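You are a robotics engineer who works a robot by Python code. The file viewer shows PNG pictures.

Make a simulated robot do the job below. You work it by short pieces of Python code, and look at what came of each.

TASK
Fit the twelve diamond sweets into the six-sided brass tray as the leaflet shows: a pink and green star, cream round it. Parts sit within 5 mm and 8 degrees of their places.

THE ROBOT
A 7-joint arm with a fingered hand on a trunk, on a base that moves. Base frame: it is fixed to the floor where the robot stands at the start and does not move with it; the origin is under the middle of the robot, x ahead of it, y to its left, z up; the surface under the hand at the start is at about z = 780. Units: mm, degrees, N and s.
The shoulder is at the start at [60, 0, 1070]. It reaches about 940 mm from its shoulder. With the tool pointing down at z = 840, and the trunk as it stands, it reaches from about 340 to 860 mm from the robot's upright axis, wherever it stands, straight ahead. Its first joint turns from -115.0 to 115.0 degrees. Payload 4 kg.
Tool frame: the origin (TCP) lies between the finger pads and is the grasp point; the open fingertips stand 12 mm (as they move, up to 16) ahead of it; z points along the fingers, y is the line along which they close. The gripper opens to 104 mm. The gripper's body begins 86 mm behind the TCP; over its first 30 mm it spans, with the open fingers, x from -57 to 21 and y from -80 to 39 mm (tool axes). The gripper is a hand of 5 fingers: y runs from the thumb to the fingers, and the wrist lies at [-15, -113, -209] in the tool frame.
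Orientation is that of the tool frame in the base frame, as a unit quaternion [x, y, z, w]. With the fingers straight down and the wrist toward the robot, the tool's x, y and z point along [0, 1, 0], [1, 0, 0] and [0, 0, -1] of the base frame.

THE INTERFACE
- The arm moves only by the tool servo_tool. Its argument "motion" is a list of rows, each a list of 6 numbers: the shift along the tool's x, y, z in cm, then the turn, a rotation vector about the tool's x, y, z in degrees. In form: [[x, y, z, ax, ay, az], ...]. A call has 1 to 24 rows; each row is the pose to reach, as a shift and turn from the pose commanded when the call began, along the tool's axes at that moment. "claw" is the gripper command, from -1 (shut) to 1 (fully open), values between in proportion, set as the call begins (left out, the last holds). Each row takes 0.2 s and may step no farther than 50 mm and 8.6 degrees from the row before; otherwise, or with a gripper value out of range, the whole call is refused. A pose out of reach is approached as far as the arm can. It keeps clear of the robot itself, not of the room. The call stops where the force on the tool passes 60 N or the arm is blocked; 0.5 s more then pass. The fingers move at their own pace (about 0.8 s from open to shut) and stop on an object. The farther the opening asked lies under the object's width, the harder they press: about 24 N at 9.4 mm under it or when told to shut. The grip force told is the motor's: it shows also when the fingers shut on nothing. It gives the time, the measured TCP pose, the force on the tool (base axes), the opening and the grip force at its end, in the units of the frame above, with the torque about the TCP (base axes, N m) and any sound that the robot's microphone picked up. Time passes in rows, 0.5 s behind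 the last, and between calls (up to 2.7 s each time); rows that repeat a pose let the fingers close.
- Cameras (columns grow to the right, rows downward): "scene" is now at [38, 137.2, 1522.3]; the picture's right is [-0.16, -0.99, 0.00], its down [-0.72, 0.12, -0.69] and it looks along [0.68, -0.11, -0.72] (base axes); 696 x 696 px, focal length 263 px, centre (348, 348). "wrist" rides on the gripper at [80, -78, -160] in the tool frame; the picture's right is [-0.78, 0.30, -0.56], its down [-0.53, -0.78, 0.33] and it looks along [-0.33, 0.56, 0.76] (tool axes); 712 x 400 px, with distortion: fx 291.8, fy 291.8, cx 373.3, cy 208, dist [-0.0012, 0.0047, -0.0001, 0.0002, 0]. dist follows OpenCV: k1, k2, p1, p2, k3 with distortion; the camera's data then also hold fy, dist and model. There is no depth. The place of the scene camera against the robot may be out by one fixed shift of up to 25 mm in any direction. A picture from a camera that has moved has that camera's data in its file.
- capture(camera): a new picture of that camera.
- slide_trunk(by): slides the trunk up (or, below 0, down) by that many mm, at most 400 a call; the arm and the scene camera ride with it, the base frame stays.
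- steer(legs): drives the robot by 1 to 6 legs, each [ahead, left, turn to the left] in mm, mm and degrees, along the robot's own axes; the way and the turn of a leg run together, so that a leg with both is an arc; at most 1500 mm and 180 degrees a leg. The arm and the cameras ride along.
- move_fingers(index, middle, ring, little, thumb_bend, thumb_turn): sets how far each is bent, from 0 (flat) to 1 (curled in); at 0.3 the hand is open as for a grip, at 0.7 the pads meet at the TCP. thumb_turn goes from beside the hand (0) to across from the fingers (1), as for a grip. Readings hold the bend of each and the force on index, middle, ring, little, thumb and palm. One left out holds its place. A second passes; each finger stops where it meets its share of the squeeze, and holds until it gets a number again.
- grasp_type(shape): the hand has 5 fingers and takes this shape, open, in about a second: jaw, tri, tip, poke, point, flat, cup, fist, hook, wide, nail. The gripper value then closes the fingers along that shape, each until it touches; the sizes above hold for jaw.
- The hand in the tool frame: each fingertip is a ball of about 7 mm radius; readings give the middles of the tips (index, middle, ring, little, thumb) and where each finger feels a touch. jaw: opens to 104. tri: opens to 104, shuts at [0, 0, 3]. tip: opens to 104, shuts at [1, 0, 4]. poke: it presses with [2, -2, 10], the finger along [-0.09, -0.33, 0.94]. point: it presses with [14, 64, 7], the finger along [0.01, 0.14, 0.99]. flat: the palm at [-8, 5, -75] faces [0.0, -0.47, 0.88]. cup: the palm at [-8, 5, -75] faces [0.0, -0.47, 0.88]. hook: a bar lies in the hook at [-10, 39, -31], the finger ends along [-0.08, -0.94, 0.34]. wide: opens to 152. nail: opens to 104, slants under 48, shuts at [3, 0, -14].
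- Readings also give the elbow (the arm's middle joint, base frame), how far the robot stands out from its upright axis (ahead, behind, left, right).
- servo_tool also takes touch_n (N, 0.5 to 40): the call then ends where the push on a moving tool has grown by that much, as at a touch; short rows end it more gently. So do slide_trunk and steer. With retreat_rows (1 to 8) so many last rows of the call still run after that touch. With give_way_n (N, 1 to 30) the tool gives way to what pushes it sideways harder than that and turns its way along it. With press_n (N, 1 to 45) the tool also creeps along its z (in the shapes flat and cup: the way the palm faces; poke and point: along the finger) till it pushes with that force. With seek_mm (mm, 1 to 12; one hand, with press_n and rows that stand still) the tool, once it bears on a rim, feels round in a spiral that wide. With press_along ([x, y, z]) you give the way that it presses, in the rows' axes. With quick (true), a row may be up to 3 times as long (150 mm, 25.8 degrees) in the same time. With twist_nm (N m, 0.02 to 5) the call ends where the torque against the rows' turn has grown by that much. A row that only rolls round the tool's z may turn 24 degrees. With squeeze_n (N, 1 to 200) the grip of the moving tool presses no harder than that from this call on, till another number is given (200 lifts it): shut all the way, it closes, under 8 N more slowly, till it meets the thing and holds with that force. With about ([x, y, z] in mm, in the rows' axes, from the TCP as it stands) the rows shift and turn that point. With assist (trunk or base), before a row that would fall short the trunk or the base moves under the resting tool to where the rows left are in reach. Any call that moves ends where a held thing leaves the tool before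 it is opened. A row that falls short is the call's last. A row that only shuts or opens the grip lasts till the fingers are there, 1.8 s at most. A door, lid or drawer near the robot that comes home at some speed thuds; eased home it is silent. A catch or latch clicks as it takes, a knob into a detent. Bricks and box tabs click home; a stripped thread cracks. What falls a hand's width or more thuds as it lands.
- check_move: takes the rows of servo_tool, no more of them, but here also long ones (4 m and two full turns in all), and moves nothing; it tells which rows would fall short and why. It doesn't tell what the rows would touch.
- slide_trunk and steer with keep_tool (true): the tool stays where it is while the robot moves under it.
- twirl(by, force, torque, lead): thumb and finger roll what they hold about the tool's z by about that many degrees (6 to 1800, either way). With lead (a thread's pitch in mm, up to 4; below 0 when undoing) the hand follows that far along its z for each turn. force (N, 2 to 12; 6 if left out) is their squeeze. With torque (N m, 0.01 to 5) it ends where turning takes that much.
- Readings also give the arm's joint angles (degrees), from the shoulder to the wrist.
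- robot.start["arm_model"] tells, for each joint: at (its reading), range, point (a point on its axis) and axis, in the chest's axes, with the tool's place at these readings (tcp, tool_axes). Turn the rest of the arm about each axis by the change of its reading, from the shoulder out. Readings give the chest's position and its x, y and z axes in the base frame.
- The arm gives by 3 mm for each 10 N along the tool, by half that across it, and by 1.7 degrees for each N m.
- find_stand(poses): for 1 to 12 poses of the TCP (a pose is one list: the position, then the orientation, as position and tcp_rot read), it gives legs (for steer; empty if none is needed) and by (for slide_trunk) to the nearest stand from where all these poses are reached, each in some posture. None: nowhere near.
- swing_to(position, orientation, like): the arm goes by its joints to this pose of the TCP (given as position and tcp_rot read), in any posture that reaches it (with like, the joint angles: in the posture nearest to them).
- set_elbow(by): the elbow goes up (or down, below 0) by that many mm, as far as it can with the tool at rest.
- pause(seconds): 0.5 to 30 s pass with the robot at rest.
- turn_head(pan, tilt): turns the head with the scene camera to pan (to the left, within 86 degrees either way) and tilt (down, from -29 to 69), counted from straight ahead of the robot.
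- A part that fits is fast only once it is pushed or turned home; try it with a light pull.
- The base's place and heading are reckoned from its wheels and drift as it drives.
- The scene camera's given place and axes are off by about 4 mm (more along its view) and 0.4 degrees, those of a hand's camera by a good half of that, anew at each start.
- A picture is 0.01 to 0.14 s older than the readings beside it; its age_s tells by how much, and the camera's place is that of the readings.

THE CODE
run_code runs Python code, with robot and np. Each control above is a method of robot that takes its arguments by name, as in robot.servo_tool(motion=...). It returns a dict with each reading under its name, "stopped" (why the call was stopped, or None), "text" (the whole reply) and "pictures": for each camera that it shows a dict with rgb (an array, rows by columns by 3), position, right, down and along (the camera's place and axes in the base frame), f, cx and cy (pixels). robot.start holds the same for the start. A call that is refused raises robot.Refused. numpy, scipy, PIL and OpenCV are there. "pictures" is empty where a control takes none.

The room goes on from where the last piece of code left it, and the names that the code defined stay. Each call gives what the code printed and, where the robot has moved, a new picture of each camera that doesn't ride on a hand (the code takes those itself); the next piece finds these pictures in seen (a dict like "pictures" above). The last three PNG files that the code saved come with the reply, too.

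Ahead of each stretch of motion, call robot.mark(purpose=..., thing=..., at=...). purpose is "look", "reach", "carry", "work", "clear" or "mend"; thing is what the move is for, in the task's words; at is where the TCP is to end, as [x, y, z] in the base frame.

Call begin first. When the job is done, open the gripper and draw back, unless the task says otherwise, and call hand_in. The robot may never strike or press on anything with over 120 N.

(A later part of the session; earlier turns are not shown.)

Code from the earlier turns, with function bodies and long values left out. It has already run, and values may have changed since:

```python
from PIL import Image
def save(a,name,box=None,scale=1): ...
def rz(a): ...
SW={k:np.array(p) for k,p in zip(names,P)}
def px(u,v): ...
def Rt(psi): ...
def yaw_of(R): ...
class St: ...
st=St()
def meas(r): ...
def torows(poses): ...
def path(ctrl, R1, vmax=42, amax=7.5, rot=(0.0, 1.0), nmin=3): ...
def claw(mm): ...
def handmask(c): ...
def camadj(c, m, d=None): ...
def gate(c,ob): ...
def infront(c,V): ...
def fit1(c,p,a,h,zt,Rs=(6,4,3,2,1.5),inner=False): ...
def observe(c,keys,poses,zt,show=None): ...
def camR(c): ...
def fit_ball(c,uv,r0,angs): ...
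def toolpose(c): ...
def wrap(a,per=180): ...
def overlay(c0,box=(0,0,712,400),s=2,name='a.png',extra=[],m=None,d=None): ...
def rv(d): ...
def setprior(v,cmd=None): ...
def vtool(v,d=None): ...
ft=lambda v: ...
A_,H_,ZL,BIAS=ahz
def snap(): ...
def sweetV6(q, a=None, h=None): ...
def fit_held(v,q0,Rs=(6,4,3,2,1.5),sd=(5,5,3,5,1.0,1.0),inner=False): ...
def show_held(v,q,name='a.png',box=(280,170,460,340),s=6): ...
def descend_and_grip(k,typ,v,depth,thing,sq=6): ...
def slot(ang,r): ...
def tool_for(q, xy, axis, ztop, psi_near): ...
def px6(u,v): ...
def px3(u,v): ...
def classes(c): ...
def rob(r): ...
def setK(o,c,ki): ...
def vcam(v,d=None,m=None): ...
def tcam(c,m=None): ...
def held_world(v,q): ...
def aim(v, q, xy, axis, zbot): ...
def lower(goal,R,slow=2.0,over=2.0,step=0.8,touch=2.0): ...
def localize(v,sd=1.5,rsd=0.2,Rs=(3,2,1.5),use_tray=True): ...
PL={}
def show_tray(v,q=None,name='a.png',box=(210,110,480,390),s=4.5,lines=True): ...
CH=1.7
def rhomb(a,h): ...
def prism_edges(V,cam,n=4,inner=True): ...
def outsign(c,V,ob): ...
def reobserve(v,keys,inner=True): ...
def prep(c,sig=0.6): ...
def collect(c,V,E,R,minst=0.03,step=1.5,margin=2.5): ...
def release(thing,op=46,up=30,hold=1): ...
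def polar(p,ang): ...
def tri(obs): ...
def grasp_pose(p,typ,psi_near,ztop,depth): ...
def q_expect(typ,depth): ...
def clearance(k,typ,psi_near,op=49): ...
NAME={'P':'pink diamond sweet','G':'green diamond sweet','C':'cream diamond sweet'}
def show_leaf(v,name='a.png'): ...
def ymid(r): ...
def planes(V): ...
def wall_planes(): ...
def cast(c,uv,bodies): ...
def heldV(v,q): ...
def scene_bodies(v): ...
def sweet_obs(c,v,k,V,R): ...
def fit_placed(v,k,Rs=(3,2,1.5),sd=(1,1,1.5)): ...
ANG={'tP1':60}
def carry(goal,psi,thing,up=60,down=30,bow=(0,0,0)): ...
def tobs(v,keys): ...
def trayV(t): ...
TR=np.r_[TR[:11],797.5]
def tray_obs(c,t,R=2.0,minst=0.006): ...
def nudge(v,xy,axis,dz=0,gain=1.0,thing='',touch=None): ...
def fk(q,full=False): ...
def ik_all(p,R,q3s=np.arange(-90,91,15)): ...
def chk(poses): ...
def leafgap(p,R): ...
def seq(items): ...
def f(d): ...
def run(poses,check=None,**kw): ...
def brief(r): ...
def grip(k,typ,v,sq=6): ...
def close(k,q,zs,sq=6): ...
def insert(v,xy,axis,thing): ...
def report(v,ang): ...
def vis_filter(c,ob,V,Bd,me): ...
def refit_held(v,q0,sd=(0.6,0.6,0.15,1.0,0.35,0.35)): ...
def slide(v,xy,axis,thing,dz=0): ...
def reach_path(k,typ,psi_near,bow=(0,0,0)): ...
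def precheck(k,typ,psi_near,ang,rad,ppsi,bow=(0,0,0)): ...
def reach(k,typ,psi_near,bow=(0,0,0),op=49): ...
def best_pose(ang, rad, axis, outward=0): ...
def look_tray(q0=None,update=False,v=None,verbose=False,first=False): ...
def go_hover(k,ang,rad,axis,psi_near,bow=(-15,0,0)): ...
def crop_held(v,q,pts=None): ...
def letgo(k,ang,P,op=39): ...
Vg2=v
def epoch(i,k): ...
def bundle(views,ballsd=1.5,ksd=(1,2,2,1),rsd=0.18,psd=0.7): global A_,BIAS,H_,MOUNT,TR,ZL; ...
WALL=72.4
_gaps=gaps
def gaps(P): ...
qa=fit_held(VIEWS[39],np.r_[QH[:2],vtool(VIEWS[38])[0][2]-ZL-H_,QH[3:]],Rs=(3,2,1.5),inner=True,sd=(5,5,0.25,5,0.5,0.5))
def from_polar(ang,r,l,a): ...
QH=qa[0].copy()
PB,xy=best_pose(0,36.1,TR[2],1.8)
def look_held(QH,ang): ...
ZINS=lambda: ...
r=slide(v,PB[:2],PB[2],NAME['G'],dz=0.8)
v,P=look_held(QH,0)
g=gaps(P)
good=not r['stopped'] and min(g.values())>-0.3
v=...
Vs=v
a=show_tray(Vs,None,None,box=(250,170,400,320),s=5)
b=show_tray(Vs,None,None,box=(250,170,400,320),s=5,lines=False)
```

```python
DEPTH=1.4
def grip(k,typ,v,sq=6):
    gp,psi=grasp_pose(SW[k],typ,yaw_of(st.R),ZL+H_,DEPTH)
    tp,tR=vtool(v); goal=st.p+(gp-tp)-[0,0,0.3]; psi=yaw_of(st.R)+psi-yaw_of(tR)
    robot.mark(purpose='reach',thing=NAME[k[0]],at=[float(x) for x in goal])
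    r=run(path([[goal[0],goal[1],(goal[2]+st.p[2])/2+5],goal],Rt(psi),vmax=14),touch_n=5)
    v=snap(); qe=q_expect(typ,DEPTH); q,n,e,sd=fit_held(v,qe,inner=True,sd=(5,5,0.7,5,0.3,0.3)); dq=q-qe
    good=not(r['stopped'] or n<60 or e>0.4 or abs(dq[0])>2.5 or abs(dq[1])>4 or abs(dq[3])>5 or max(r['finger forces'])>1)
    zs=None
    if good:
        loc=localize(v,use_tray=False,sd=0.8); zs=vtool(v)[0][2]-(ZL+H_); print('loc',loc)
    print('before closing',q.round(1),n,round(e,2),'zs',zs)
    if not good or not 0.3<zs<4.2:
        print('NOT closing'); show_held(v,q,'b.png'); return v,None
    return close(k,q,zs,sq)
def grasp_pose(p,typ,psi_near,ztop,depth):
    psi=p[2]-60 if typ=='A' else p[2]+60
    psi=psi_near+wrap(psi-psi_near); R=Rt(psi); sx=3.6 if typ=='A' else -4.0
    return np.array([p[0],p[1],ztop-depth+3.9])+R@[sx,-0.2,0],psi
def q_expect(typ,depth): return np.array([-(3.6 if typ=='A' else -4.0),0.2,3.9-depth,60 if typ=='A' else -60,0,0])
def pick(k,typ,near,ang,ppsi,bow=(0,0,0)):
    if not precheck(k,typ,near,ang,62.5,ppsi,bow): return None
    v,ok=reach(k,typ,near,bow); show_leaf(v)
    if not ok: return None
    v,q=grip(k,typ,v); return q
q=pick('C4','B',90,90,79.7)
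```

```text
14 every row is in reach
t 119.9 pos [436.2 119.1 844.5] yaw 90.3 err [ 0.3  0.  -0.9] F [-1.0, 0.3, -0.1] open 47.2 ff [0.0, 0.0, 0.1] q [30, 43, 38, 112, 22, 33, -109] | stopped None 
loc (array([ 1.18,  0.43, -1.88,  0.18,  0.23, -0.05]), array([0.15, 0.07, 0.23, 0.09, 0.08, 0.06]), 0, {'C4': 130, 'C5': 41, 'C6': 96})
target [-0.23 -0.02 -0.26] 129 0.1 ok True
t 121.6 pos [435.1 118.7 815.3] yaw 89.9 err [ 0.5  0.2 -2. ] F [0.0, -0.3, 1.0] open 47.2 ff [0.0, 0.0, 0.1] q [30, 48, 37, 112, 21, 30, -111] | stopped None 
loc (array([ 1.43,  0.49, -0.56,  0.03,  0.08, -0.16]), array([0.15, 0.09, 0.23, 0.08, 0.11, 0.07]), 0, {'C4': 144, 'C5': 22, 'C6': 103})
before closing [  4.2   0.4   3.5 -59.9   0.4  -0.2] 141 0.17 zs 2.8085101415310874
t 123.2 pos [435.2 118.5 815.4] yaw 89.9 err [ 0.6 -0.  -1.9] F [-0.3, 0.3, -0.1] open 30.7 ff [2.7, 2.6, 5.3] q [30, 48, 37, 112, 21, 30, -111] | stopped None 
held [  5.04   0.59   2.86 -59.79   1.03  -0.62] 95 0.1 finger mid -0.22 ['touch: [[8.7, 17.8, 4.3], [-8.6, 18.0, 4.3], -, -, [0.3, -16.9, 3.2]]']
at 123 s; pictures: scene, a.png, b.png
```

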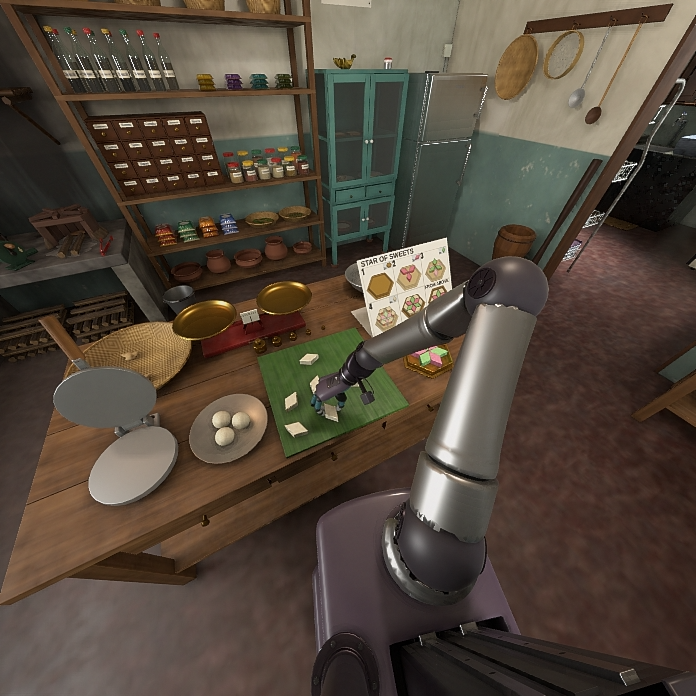

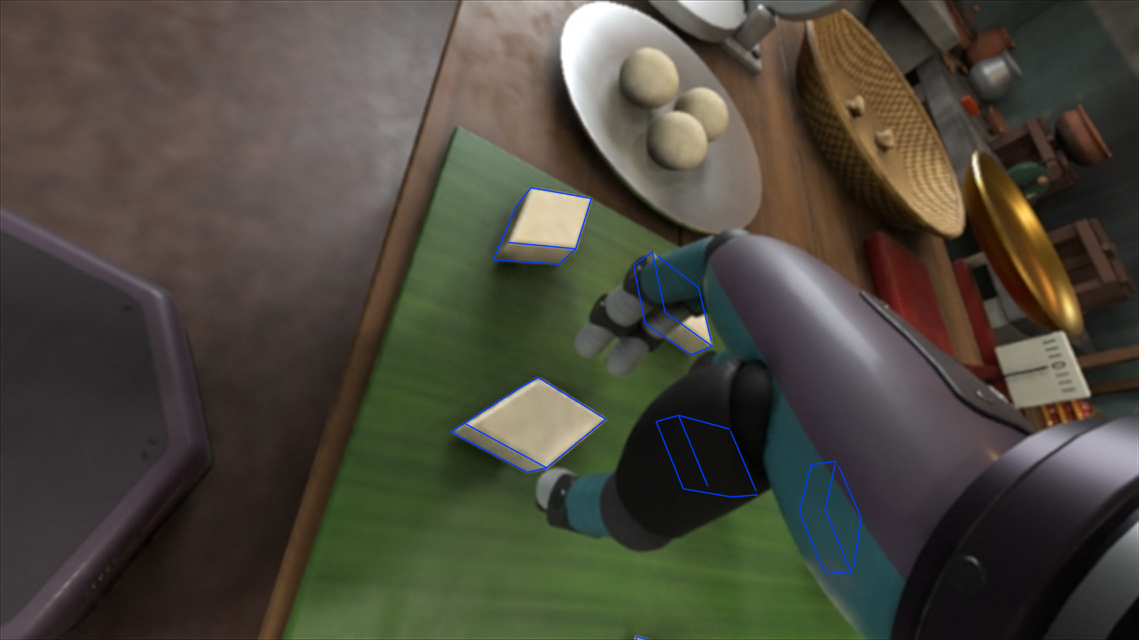

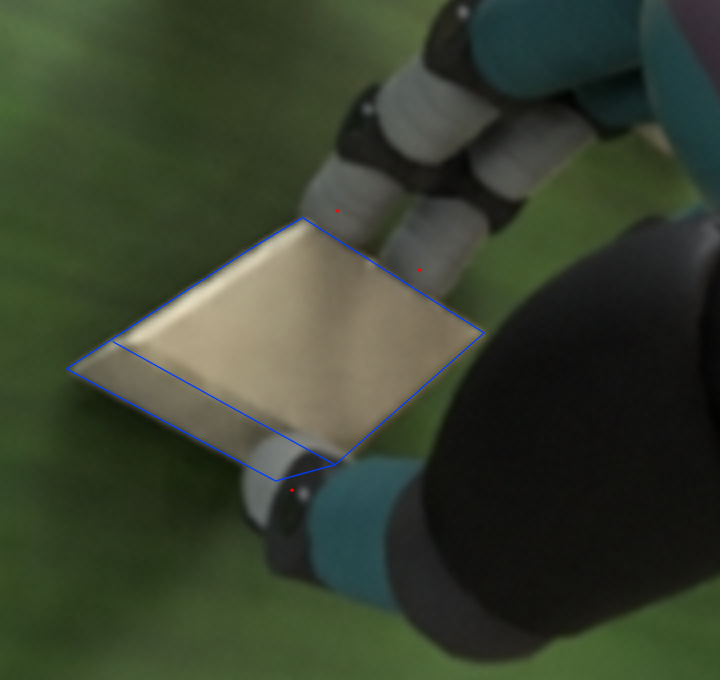

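```python
QH=q.copy(); SW.pop('C4')
def polar(p,ang):
    d=rz(-(TR[2]+ang))[:2,:2]@(p[:2]-TR[:2]); return np.r_[d,wrap(p[2]-TR[2]-ang-(90 if ang%60 else 0))].round(2)
def gaps(P):
    g=_gaps(P); return {k:round(float(x+WALL-TR[3] if k[0]=='w' else x),3) for k,x in g.items()}
def hover_c(k,ang,near,bow=(-15,0,0)):
    global QH
    goal,psi=tool_for(QH,slot(ang,64.4),TR[2]+ang+90,841.5,near)
    r=carry(goal,psi,NAME[k[0]],bow=bow)
    if r['finger forces'][4]<3: raise RuntimeError('grip lost')
    v=look_tray(QH,first=True,update=False,verbose=False); qv=v['q'].copy()
    a=crop_held(v,QH); b=crop_held(v,qv,v['hob'][:,3:5]); save(np.hstack([a,b]),'b.png',None,0.6)
    v['q']=QH+0.4*(qv-QH); report(v,ang); show_tray(v,v['q'],box=(160,100,460,400),s=4)
    return v
v=hover_c('C4',90,80)
```

```text
t 127.1 pos [ 598.  -203.9  844.5] yaw 79.4 err [-0.3  0.5  0.1] F [0.0, -0.5, -1.0] open 30.7 ff [2.8, 2.3, 5.3] q [43, 66, 26, 56, 12, 73, -113] | stopped None 
loc [ 0.42 -0.47 -0.43  0.08  0.38 -0.07] 248 {'C1': 92, 'C2': 58, 'tP2': 104, 'tG3': 104, 'tG2': 26}
held [  4.68   0.39   2.93 -60.54   0.96  -0.8 ] 82 0.16 change [-0.35 -0.21  0.07 -0.75 -0.07 -0.18]
   tG3 [37.26  0.03  0.17] -> [36.62  0.31  0.17] 105 0.2 [0.05 0.1  0.19]
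   tG2 [35.7  0.9  0.4] -> [35.73  0.41  1.12] 27 0.04 [0.14 0.19 0.41]
polar [64.11  0.42 -0.39] tcp z 843.7 gaps {'tP1': 2.376, 'tG3': 1.587, 'w60': -0.486, 'w120': -1.042}
at 127 s; pictures: scene, b.png, a.png
```

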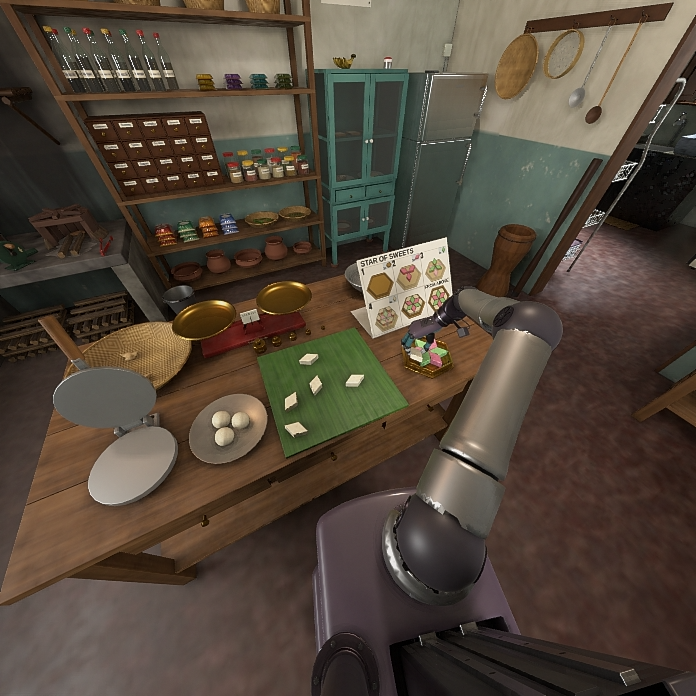

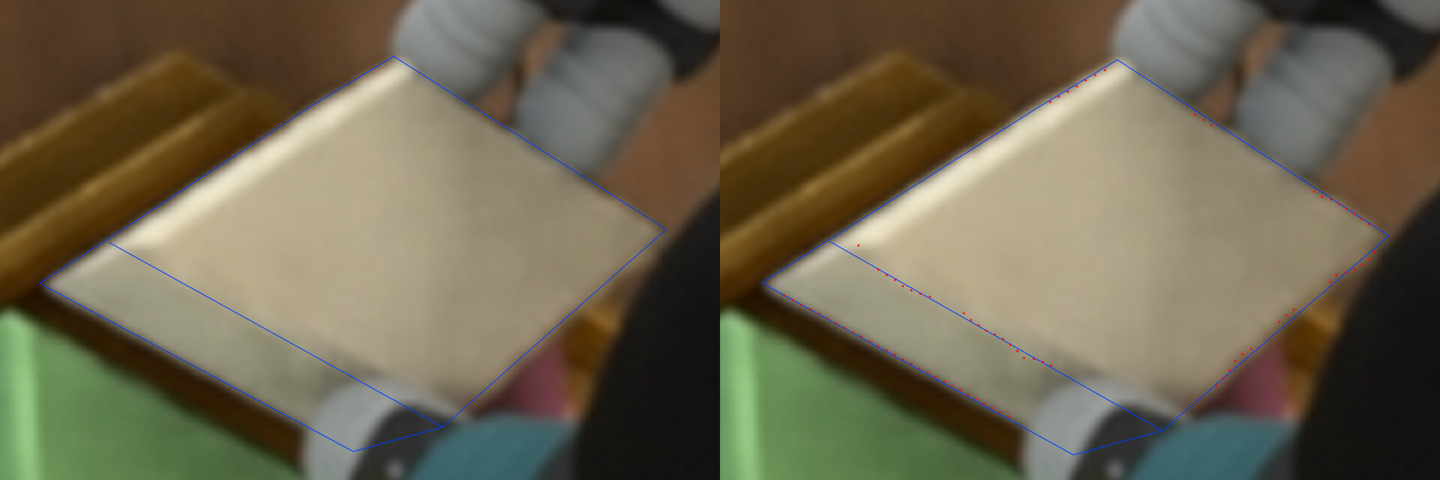

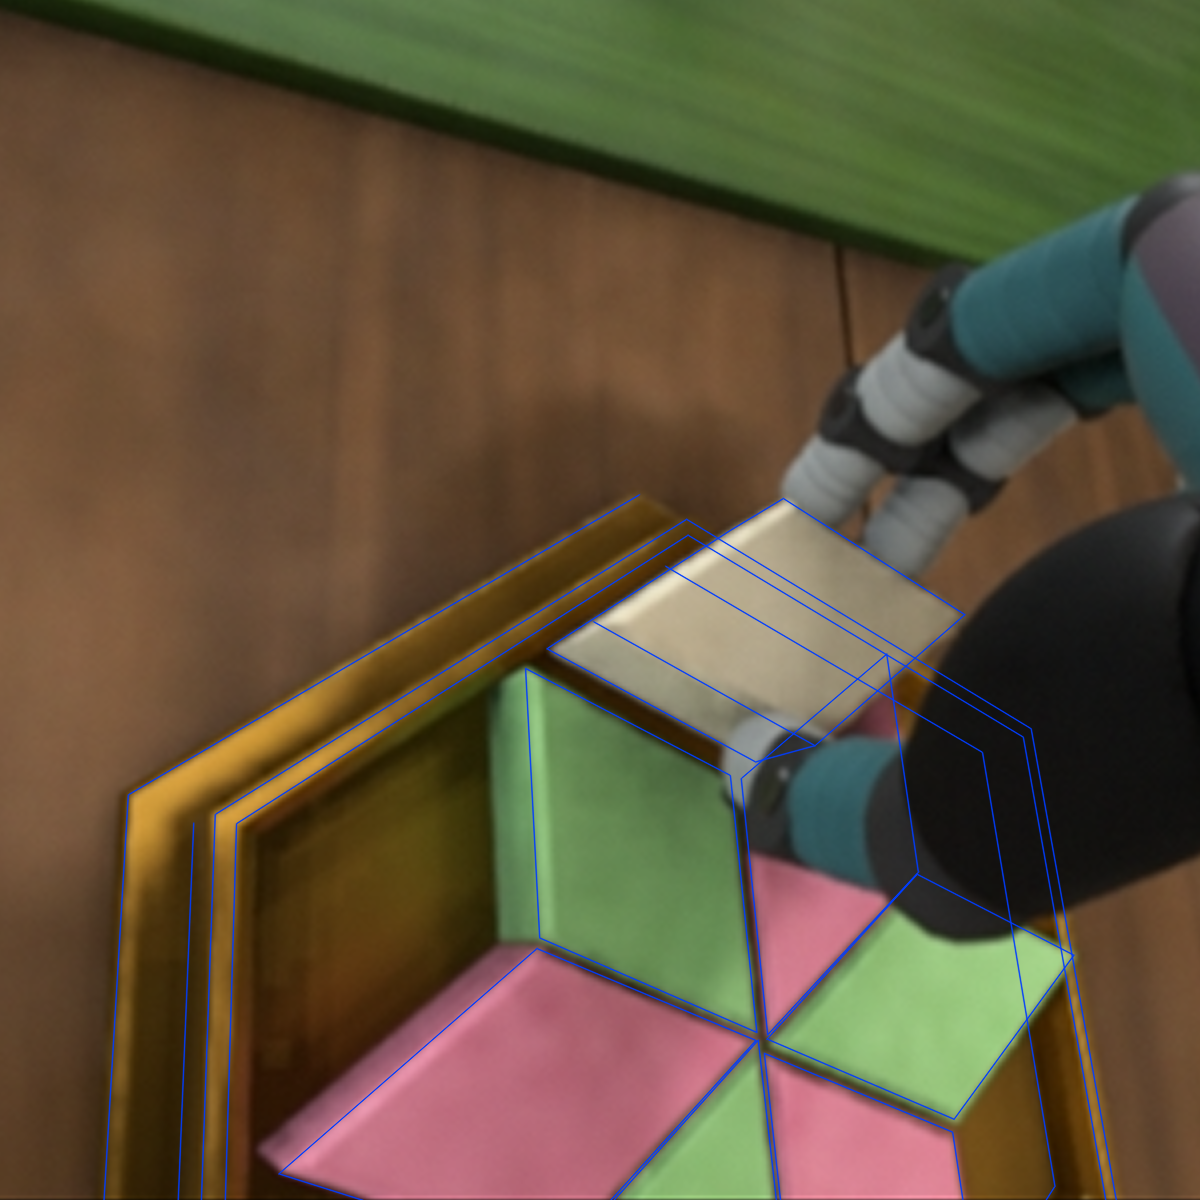

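```python
def put(k,ang,v):
    global QH
    QH=v['q'].copy(); PB,xy=best_pose(ang,62.4,TR[2]+ang+90,1.7); a=np.radians(TR[2]+ang); fin=PB[:2]-0.2*np.array([np.cos(a),np.sin(a)])
    r=insert(v,xy,PB[2],NAME[k[0]]); v,P=look_held(QH,ang); dz=vtool(v)[0][2]-ZINS()
    if dz>2.5:
        print('stopped high'); show_tray(v,None,'b.png',box=(230,130,460,380),s=4,lines=False); return v,P,False
    r=slide(v,fin,PB[2],NAME[k[0]],dz=0.7 if r['stopped'] else -dz*(abs(dz)>0.5)); v,P=look_held(QH,ang)
    show_tray(v,None,'b.png',box=(230,130,460,380),s=3,lines=False)
    g=gaps(P); good=not r['stopped'] and min(g.values())>-0.35
    if good: v=letgo(k,ang,P)
    return v,P,good
PL['tG3']=from_polar(120,36.9,0.15,0.2); PL['tG2']=from_polar(0,35.7,0.7,0.6)
v,P,good=put('C4',90,v)
```

```text
best [62.45 -0.1   0.  ] {'tP1': 0.867, 'tG3': 0.757, 'w60': 0.758, 'w120': 0.856}
t 128.7 pos [ 598.8 -202.9  829.1] yaw 79.4 err [ 0.   1.2 -0.5] F [-0.1, 0.7, 0.4] open 30.7 ff [2.8, 2.3, 5.4] q [42, 67, 26, 56, 12, 72, -114] | stopped None 
loc [ 0.22 -0.03 -0.6   0.14  0.42 -0.15] 246 {'C1': 82, 'C2': 59, 'tP2': 126, 'tG3': 101, 'tG2': 30}
held [  4.63   0.32   2.89 -60.37   1.03  -0.69] 38 0.1 change [-0.27 -0.19  0.   -0.28  0.02  0.  ]
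   tG3 [36.9   0.15  0.2 ] -> [39.71 -1.49  0.21] 101 0.21 [0.06 0.1  0.18]
polar [64.17 -1.02 -0.43] tcp z 828.9 gaps {'tP1': 1.703, 'tG3': 2.641, 'w60': -1.27, 'w120': -0.399}
t 129.2 pos [ 599.  -204.7  828.4] yaw 79.9 err [ 0.5  1.6 -1.2] F [0.4, -1.1, -0.6] open 30.7 ff [2.8, 2.4, 5.4] q [42, 68, 26, 55, 12, 73, -114] | stopped None 
loc [ 0.16  0.74 -0.31  0.19  0.37 -0.13] 238 {'C1': 84, 'C2': 61, 'tP2': 127, 'tG3': 88, 'tG2': 30}
held [  4.6    0.36   2.88 -60.35   1.01  -0.7 ] 38 0.09 change [-0.3  -0.15 -0.   -0.25  0.01 -0.01]
   tG3 [36.9   0.15  0.2 ] -> [38.92 -1.03  0.31] 103 0.16 [0.05 0.08 0.17]
polar [63.38 -0.38  0.1 ] tcp z 828.8 gaps {'tP1': 1.512, 'tG3': 1.715, 'w60': -0.237, 'w120': 0.175}
t 131.3 pos [ 598.7 -206.2  851.4] yaw 79.9 err [ 0.2  0.1 -0.2] F [-0.6, -0.2, -0.8] open 37.0 ff [0.0, 0.0, 0.1] q [43, 66, 26, 55, 12, 74, -113] | stopped None 
loc [ 0.46  0.24 -0.58  0.14  0.39 -0.2 ] 249 {'C1': 88, 'C2': 56, 'tP2': 110, 'tG3': 75, 'tG2': 24}
   tP1 [36.53 -0.14 -0.03] -> [36.53 -0.14 -0.03] 0 9 None
   tP2 [36.4  -0.47  0.67] -> [36.09 -0.58  0.55] 111 0.06 [0.04 0.07 0.14]
   tP3 [36.07 -0.38  0.58] -> [35.97 -0.55  1.03] 10 0.04 [0.38 0.94 1.29]
   tG1 [34.78 -0.71  0.87] -> [34.78 -0.71  0.87] 0 9 None
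   tG3 [36.9   0.15  0.2 ] -> [36.89  0.14  0.39] 74 0.11 [0.35 0.94 0.19]
   tG2 [35.7  0.7  0.6] -> [37.04  1.16  1.09] 23 0.07 [0.19 0.24 0.43]
   tC4 [63.38 -0.38  0.1 ] -> [63.38 -0.38  0.1 ] 0 9 None
at 131 s; pictures: scene, b.png, a.png
```

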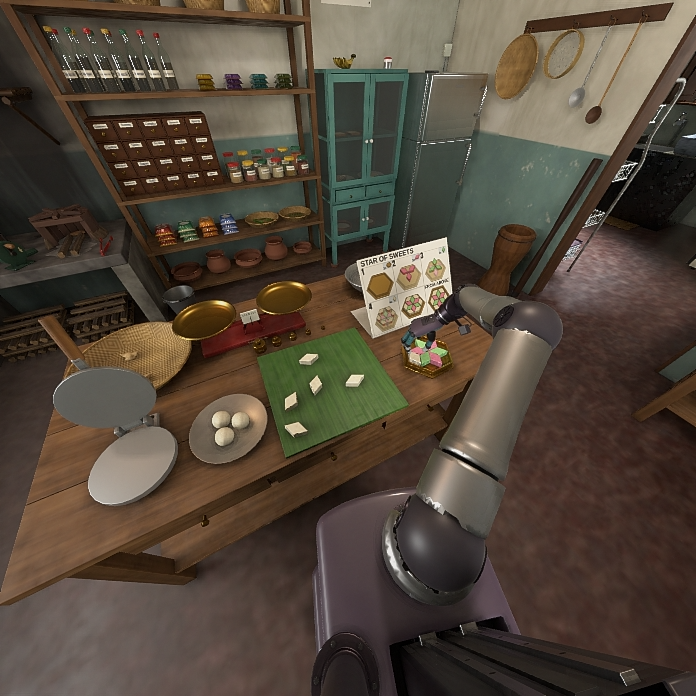

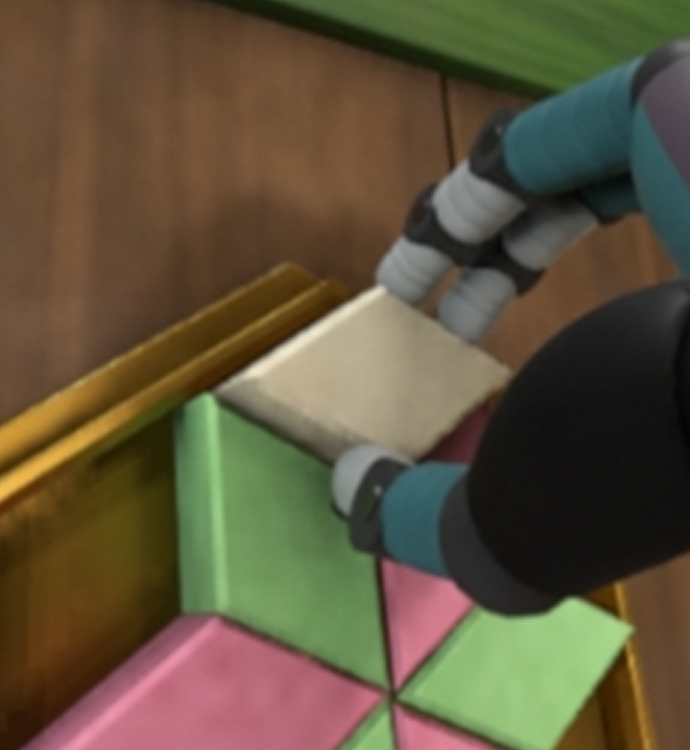

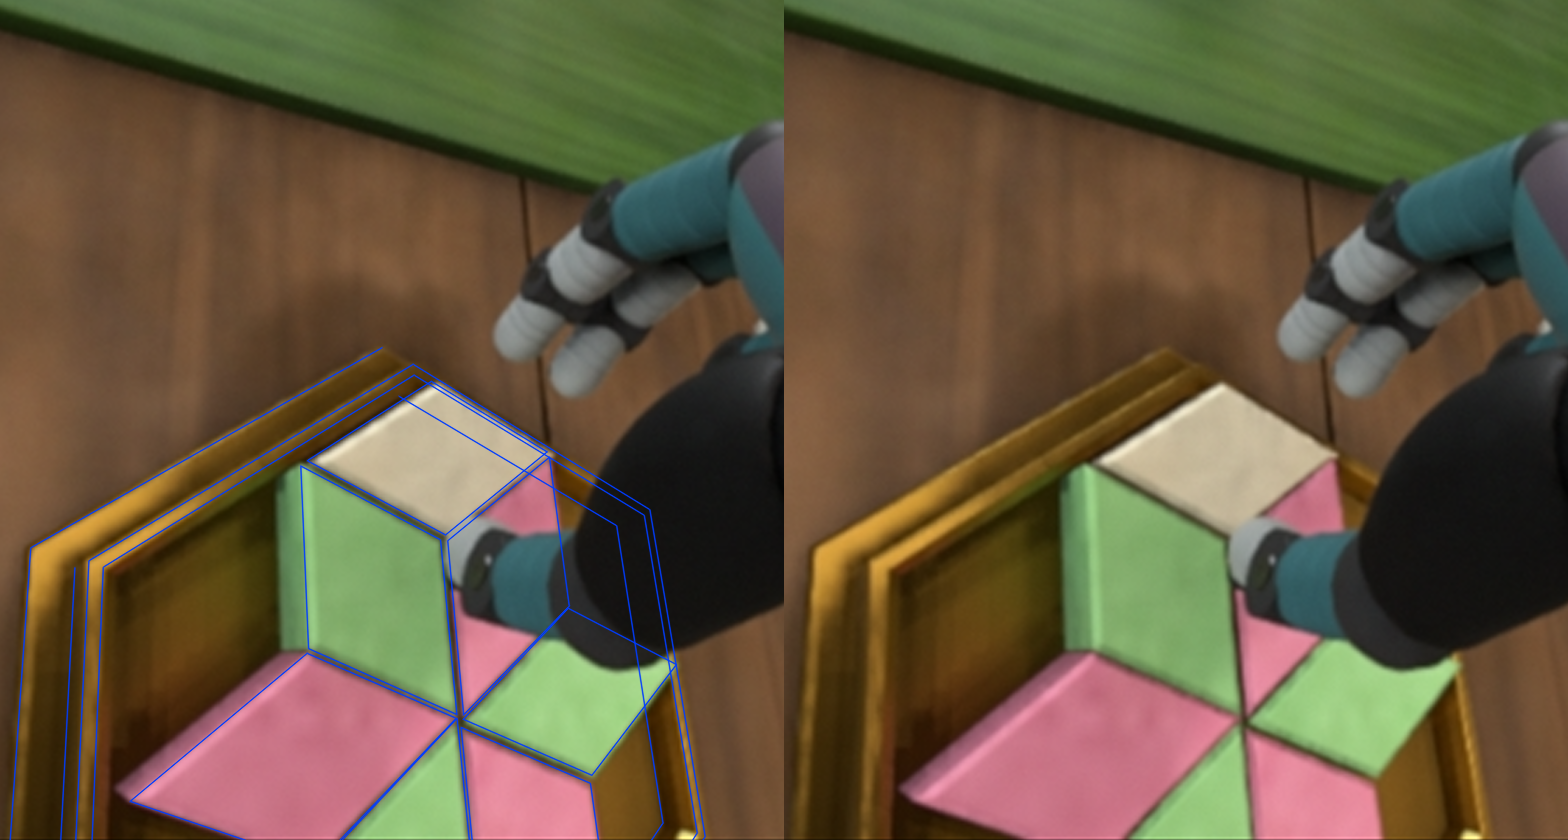

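```python
def sweet_obs(c,v,k,V,R):
    ob=gate(c,collect(c,V,prism_edges(V,c,inner=True),R))
    if k not in PL or len(ob)==0: return ob
    ks,Bd=scene_bodies(v); me=ks.index(k); Bd[me]=planes(V); ob=vis_filter(c,ob,V,Bd,me)
    if len(ob)==0: return ob
    idx,_,_=cast(c,ob[:,3:5]+4*ob[:,5:7],Bd)
    return ob[(idx==me)|(idx<0)|(idx>=len(ks))]
PL['tC4']=from_polar(90,62.7,-0.5,0.1)
q=pick('C3','B',47,30,19.7)
if q is not None:
    QH=q.copy(); SW.pop('C3'); Image.open('b.png').save('c.png')
```

```text
12 every row is in reach
t 134.8 pos [541.5 152.2 844.5] yaw 47.3 err [-0.1  0.5 -0.9] F [-0.4, 0.2, -0.5] open 46.2 ff [0.0, 0.1, 0.0] q [16, 43, 30, 106, 34, 8, -78] | stopped None 
loc (array([ 1.06,  0.29, -0.73, -0.09, -0.03, -0.12]), array([0.05, 0.05, 0.08, 0.06, 0.04, 0.02]), 0, {'C2': 42, 'C3': 121, 'C5': 243, 'C6': 169})
target [-0.18  0.02 -0.15] 120 0.09 ok True
t 136.4 pos [543.  150.8 814.9] yaw 47.3 err [ 2.5 -0.4 -1. ] F [0.1, 1.0, 0.8] open 46.2 ff [0.1, 0.0, 0.0] q [18, 49, 33, 106, 33, 4, -80] | stopped None 
loc (array([-0.  ,  0.34, -0.17, -0.23,  0.04, -0.12]), array([0.03, 0.04, 0.08, 0.05, 0.04, 0.02]), 0, {'C2': 21, 'C3': 137, 'C5': 272, 'C6': 143})
before closing [  4.9   0.4   2.6 -60.3   0.2  -0.3] 137 0.14 zs 2.1890830558860443
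t 137.6 pos [542.9 150.9 815. ] yaw 47.3 err [ 2.4 -0.3 -0.9] F [1.1, 0.3, -0.4] open 32.2 ff [2.9, 2.8, 5.7] q [18, 49, 33, 106, 33, 4, -80] | stopped None 
held [  4.51   0.6    2.27 -60.73   0.62  -0.99] 99 0.14 finger mid -0.05 ['touch: [[10.1, 18.3, 4.0], [-9.3, 17.9, 3.9], -, -, [-0.2, -16.7, 3.0]]']
at 138 s; pictures: scene, a.png, b.png, c.png
```

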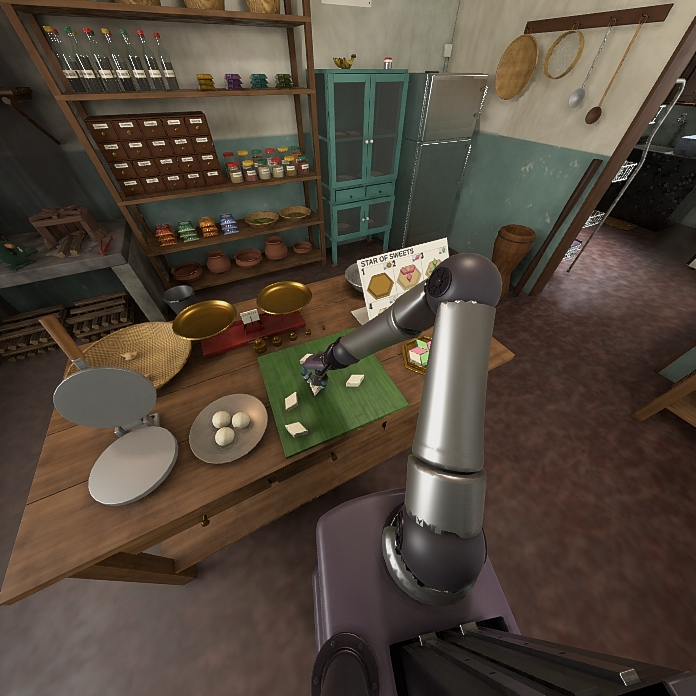

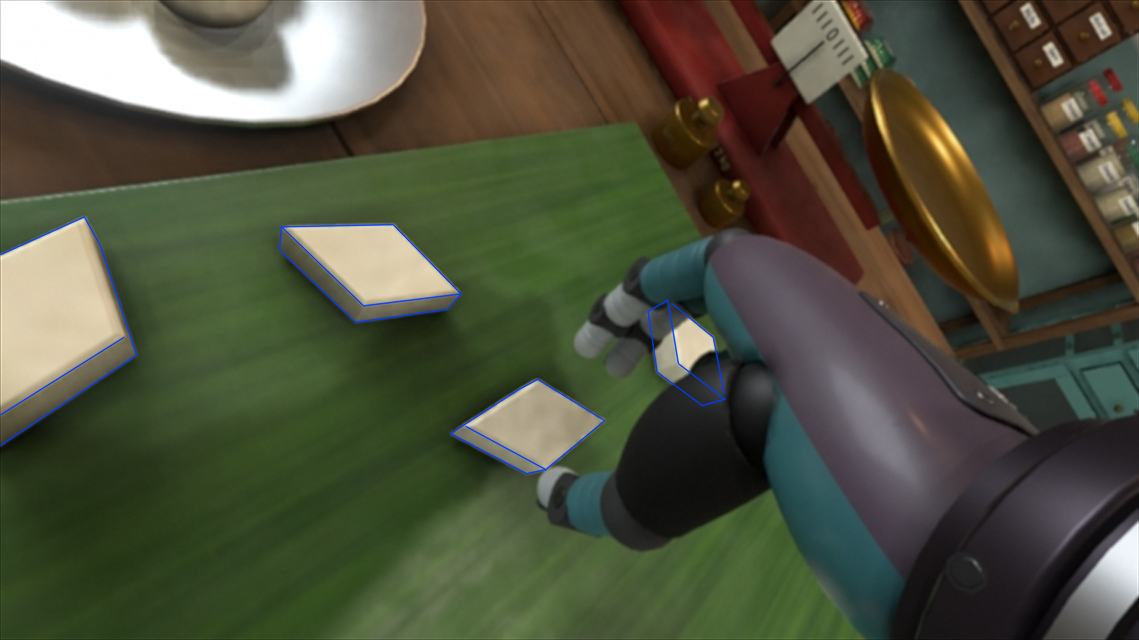

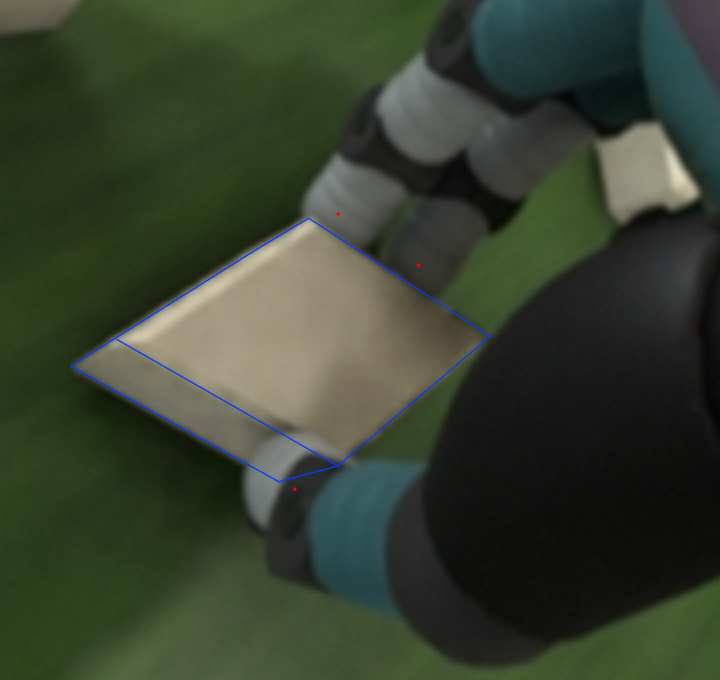

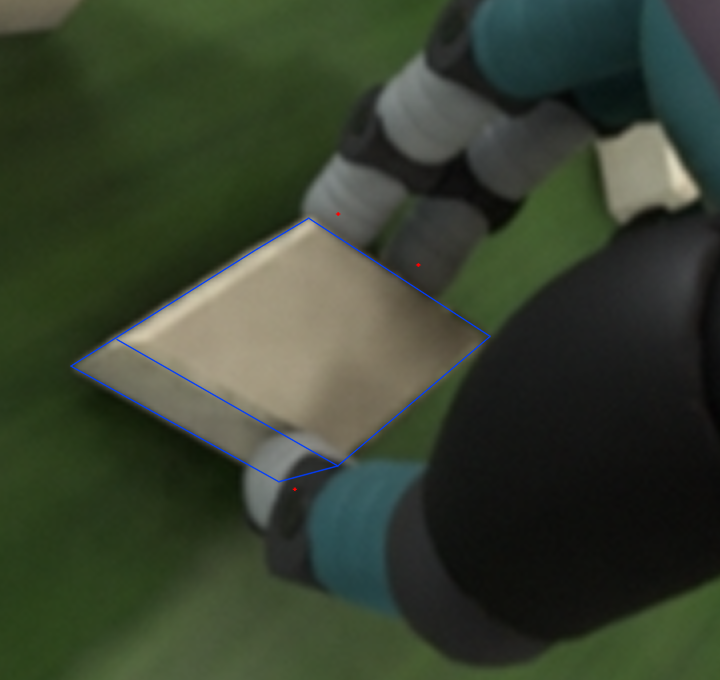

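```python
v=hover_c('C3',30,20,bow=(-10,0,0))
```

```text
t 141.6 pos [ 658.4 -218.4  843.1] yaw 20.0 err [ 0.6  0.5 -0.7] F [-0.3, 0.0, -0.7] open 31.4 ff [3.0, 2.5, 5.5] q [37, 56, 14, 73, 33, 32, -77] | stopped None 
loc [ 0.74  0.14 -1.06  0.16  0.29  0.11] 245 {'tP1': 51, 'tP3': 26, 'tG3': 39}
held [  4.25   0.54   2.25 -60.43   0.56  -0.8 ] 89 0.11 change [-0.25 -0.05 -0.02  0.3  -0.06  0.19]
   tP1 [36.53 -0.14 -0.03] -> [35.55 -0.15 -0.58] 50 0.1 [0.1  0.1  0.31]
polar [64.47 -0.72  0.01] tcp z 842.6 gaps {'tP1': 2.761, 'tG2': 1.687, 'w0': -1.313, 'w60': -0.586}
at 142 s; pictures: scene, b.png, a.png
```

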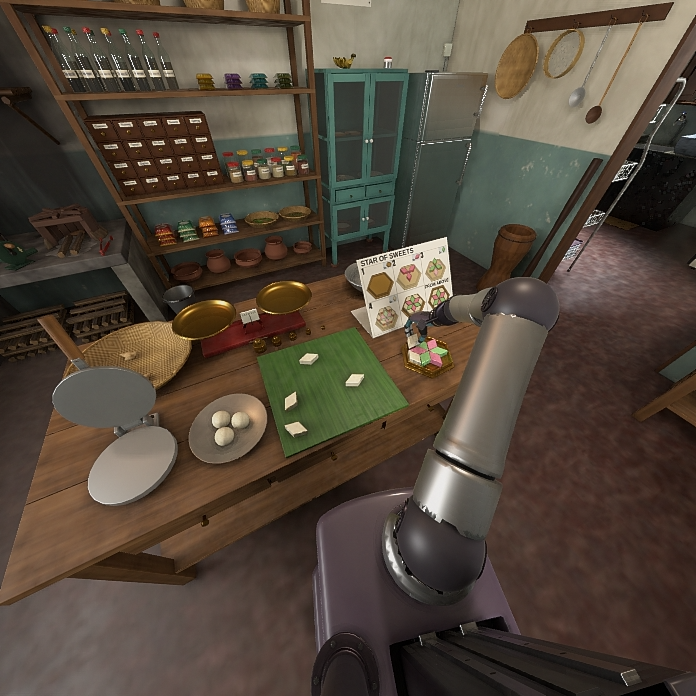

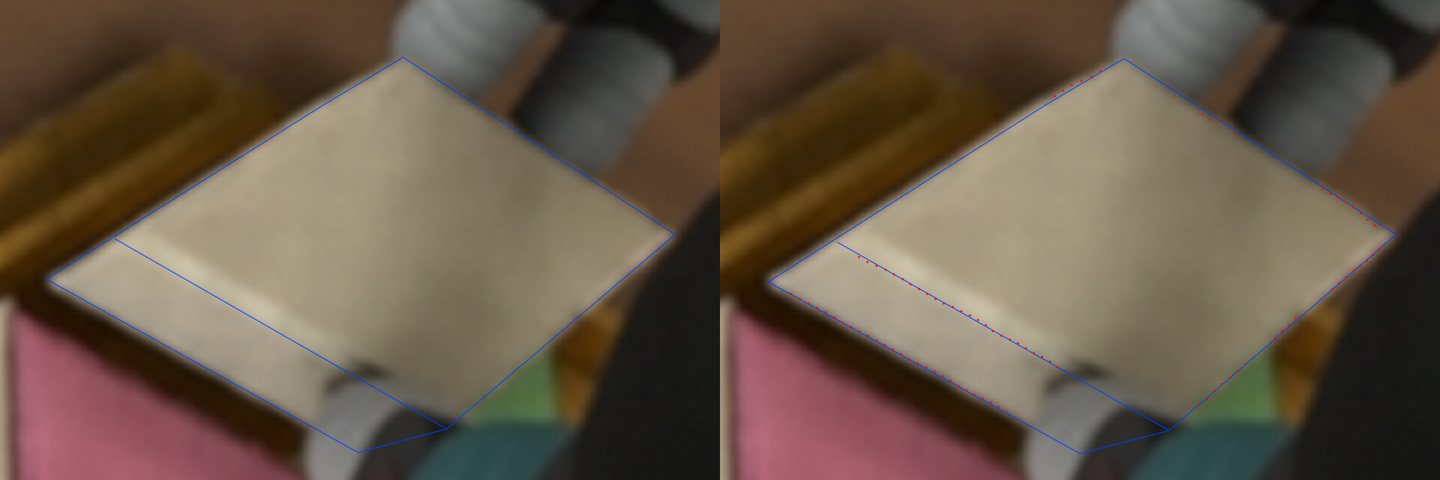

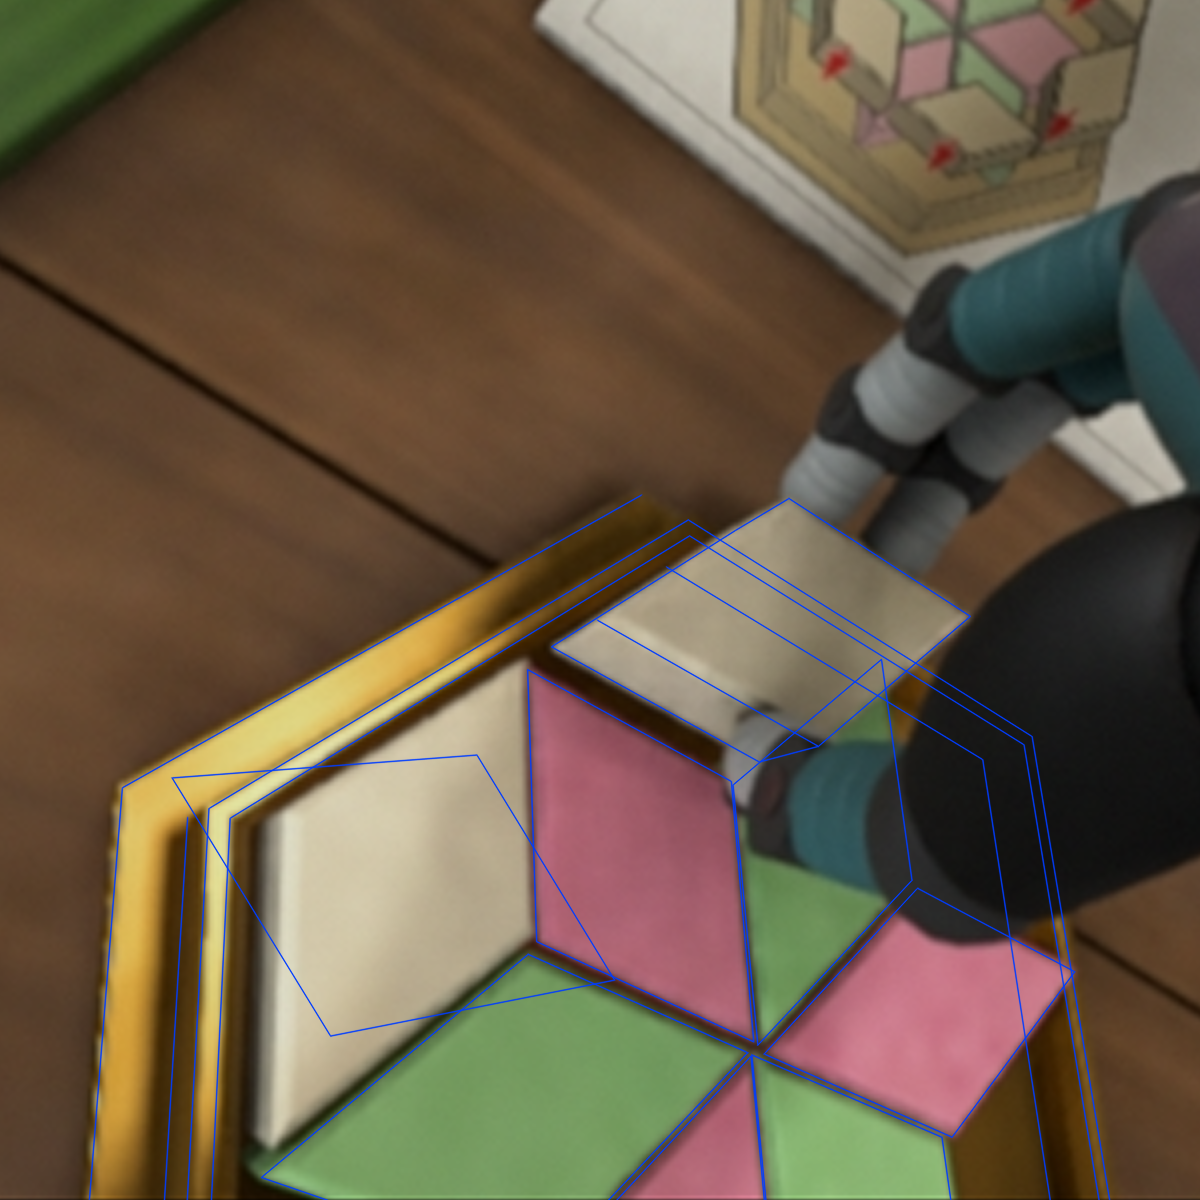

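```python
def from_polar(ang,r,l,a):
    return np.r_[TR[:2]+rz(TR[2]+ang)[:2,:2]@[r,l],TR[2]+ang+a+(90 if ang%60 else 0)]
PL['tC4']=from_polar(90,62.7,-0.5,0.1)
qkeep=v['q'].copy(); v=look_tray(qkeep,v=v,verbose=True); v['q']=qkeep; report(v,30)
a=show_tray(v,None,None,box=(190,230,400,400),s=3.7); b=show_tray(v,None,None,box=(190,230,400,400),s=3.7,lines=False); save(np.hstack([a,b]),'a.png')
```

```text
loc [ 0.52  0.48 -1.35 -0.26 -0.13 -0.19] 242 {'tP1': 31, 'tP3': 27, 'tC4': 49}
held [  4.29   0.54   2.25 -60.49   0.58  -0.9 ] 89 0.11 change [-0.12 -0.03 -0.01  0.12 -0.01  0.02]
   tP1 [36.53 -0.14 -0.03] -> [36.25  0.37 -0.8 ] 31 0.1 [0.33 0.95 0.32]
   tP2 [36.19 -0.55  0.59] -> [36.19 -0.55  0.59] 0 9 None
   tP3 [36.07 -0.38  0.58] -> [35.69 -0.54  0.08] 26 0.1 [0.21 0.09 0.41]
   tG1 [34.78 -0.71  0.87] -> [34.78 -0.71  0.87] 0 9 None
   tG3 [36.9   0.15  0.3 ] -> [36.9   0.15  0.3 ] 0 9 None
   tG2 [35.7  0.7  0.6] -> [35.7  0.7  0.6] 0 9 None
   tC4 [62.7 -0.5  0.1] -> [62.45 -0.64 -0.52] 49 0.08 [0.66 0.76 0.16]
polar [64.59 -0.46 -0.29] tcp z 842.3 gaps {'tP1': 2.714, 'tG2': 1.774, 'w0': -1.332, 'w60': -0.974}
at 142 s; pictures: a.png
```

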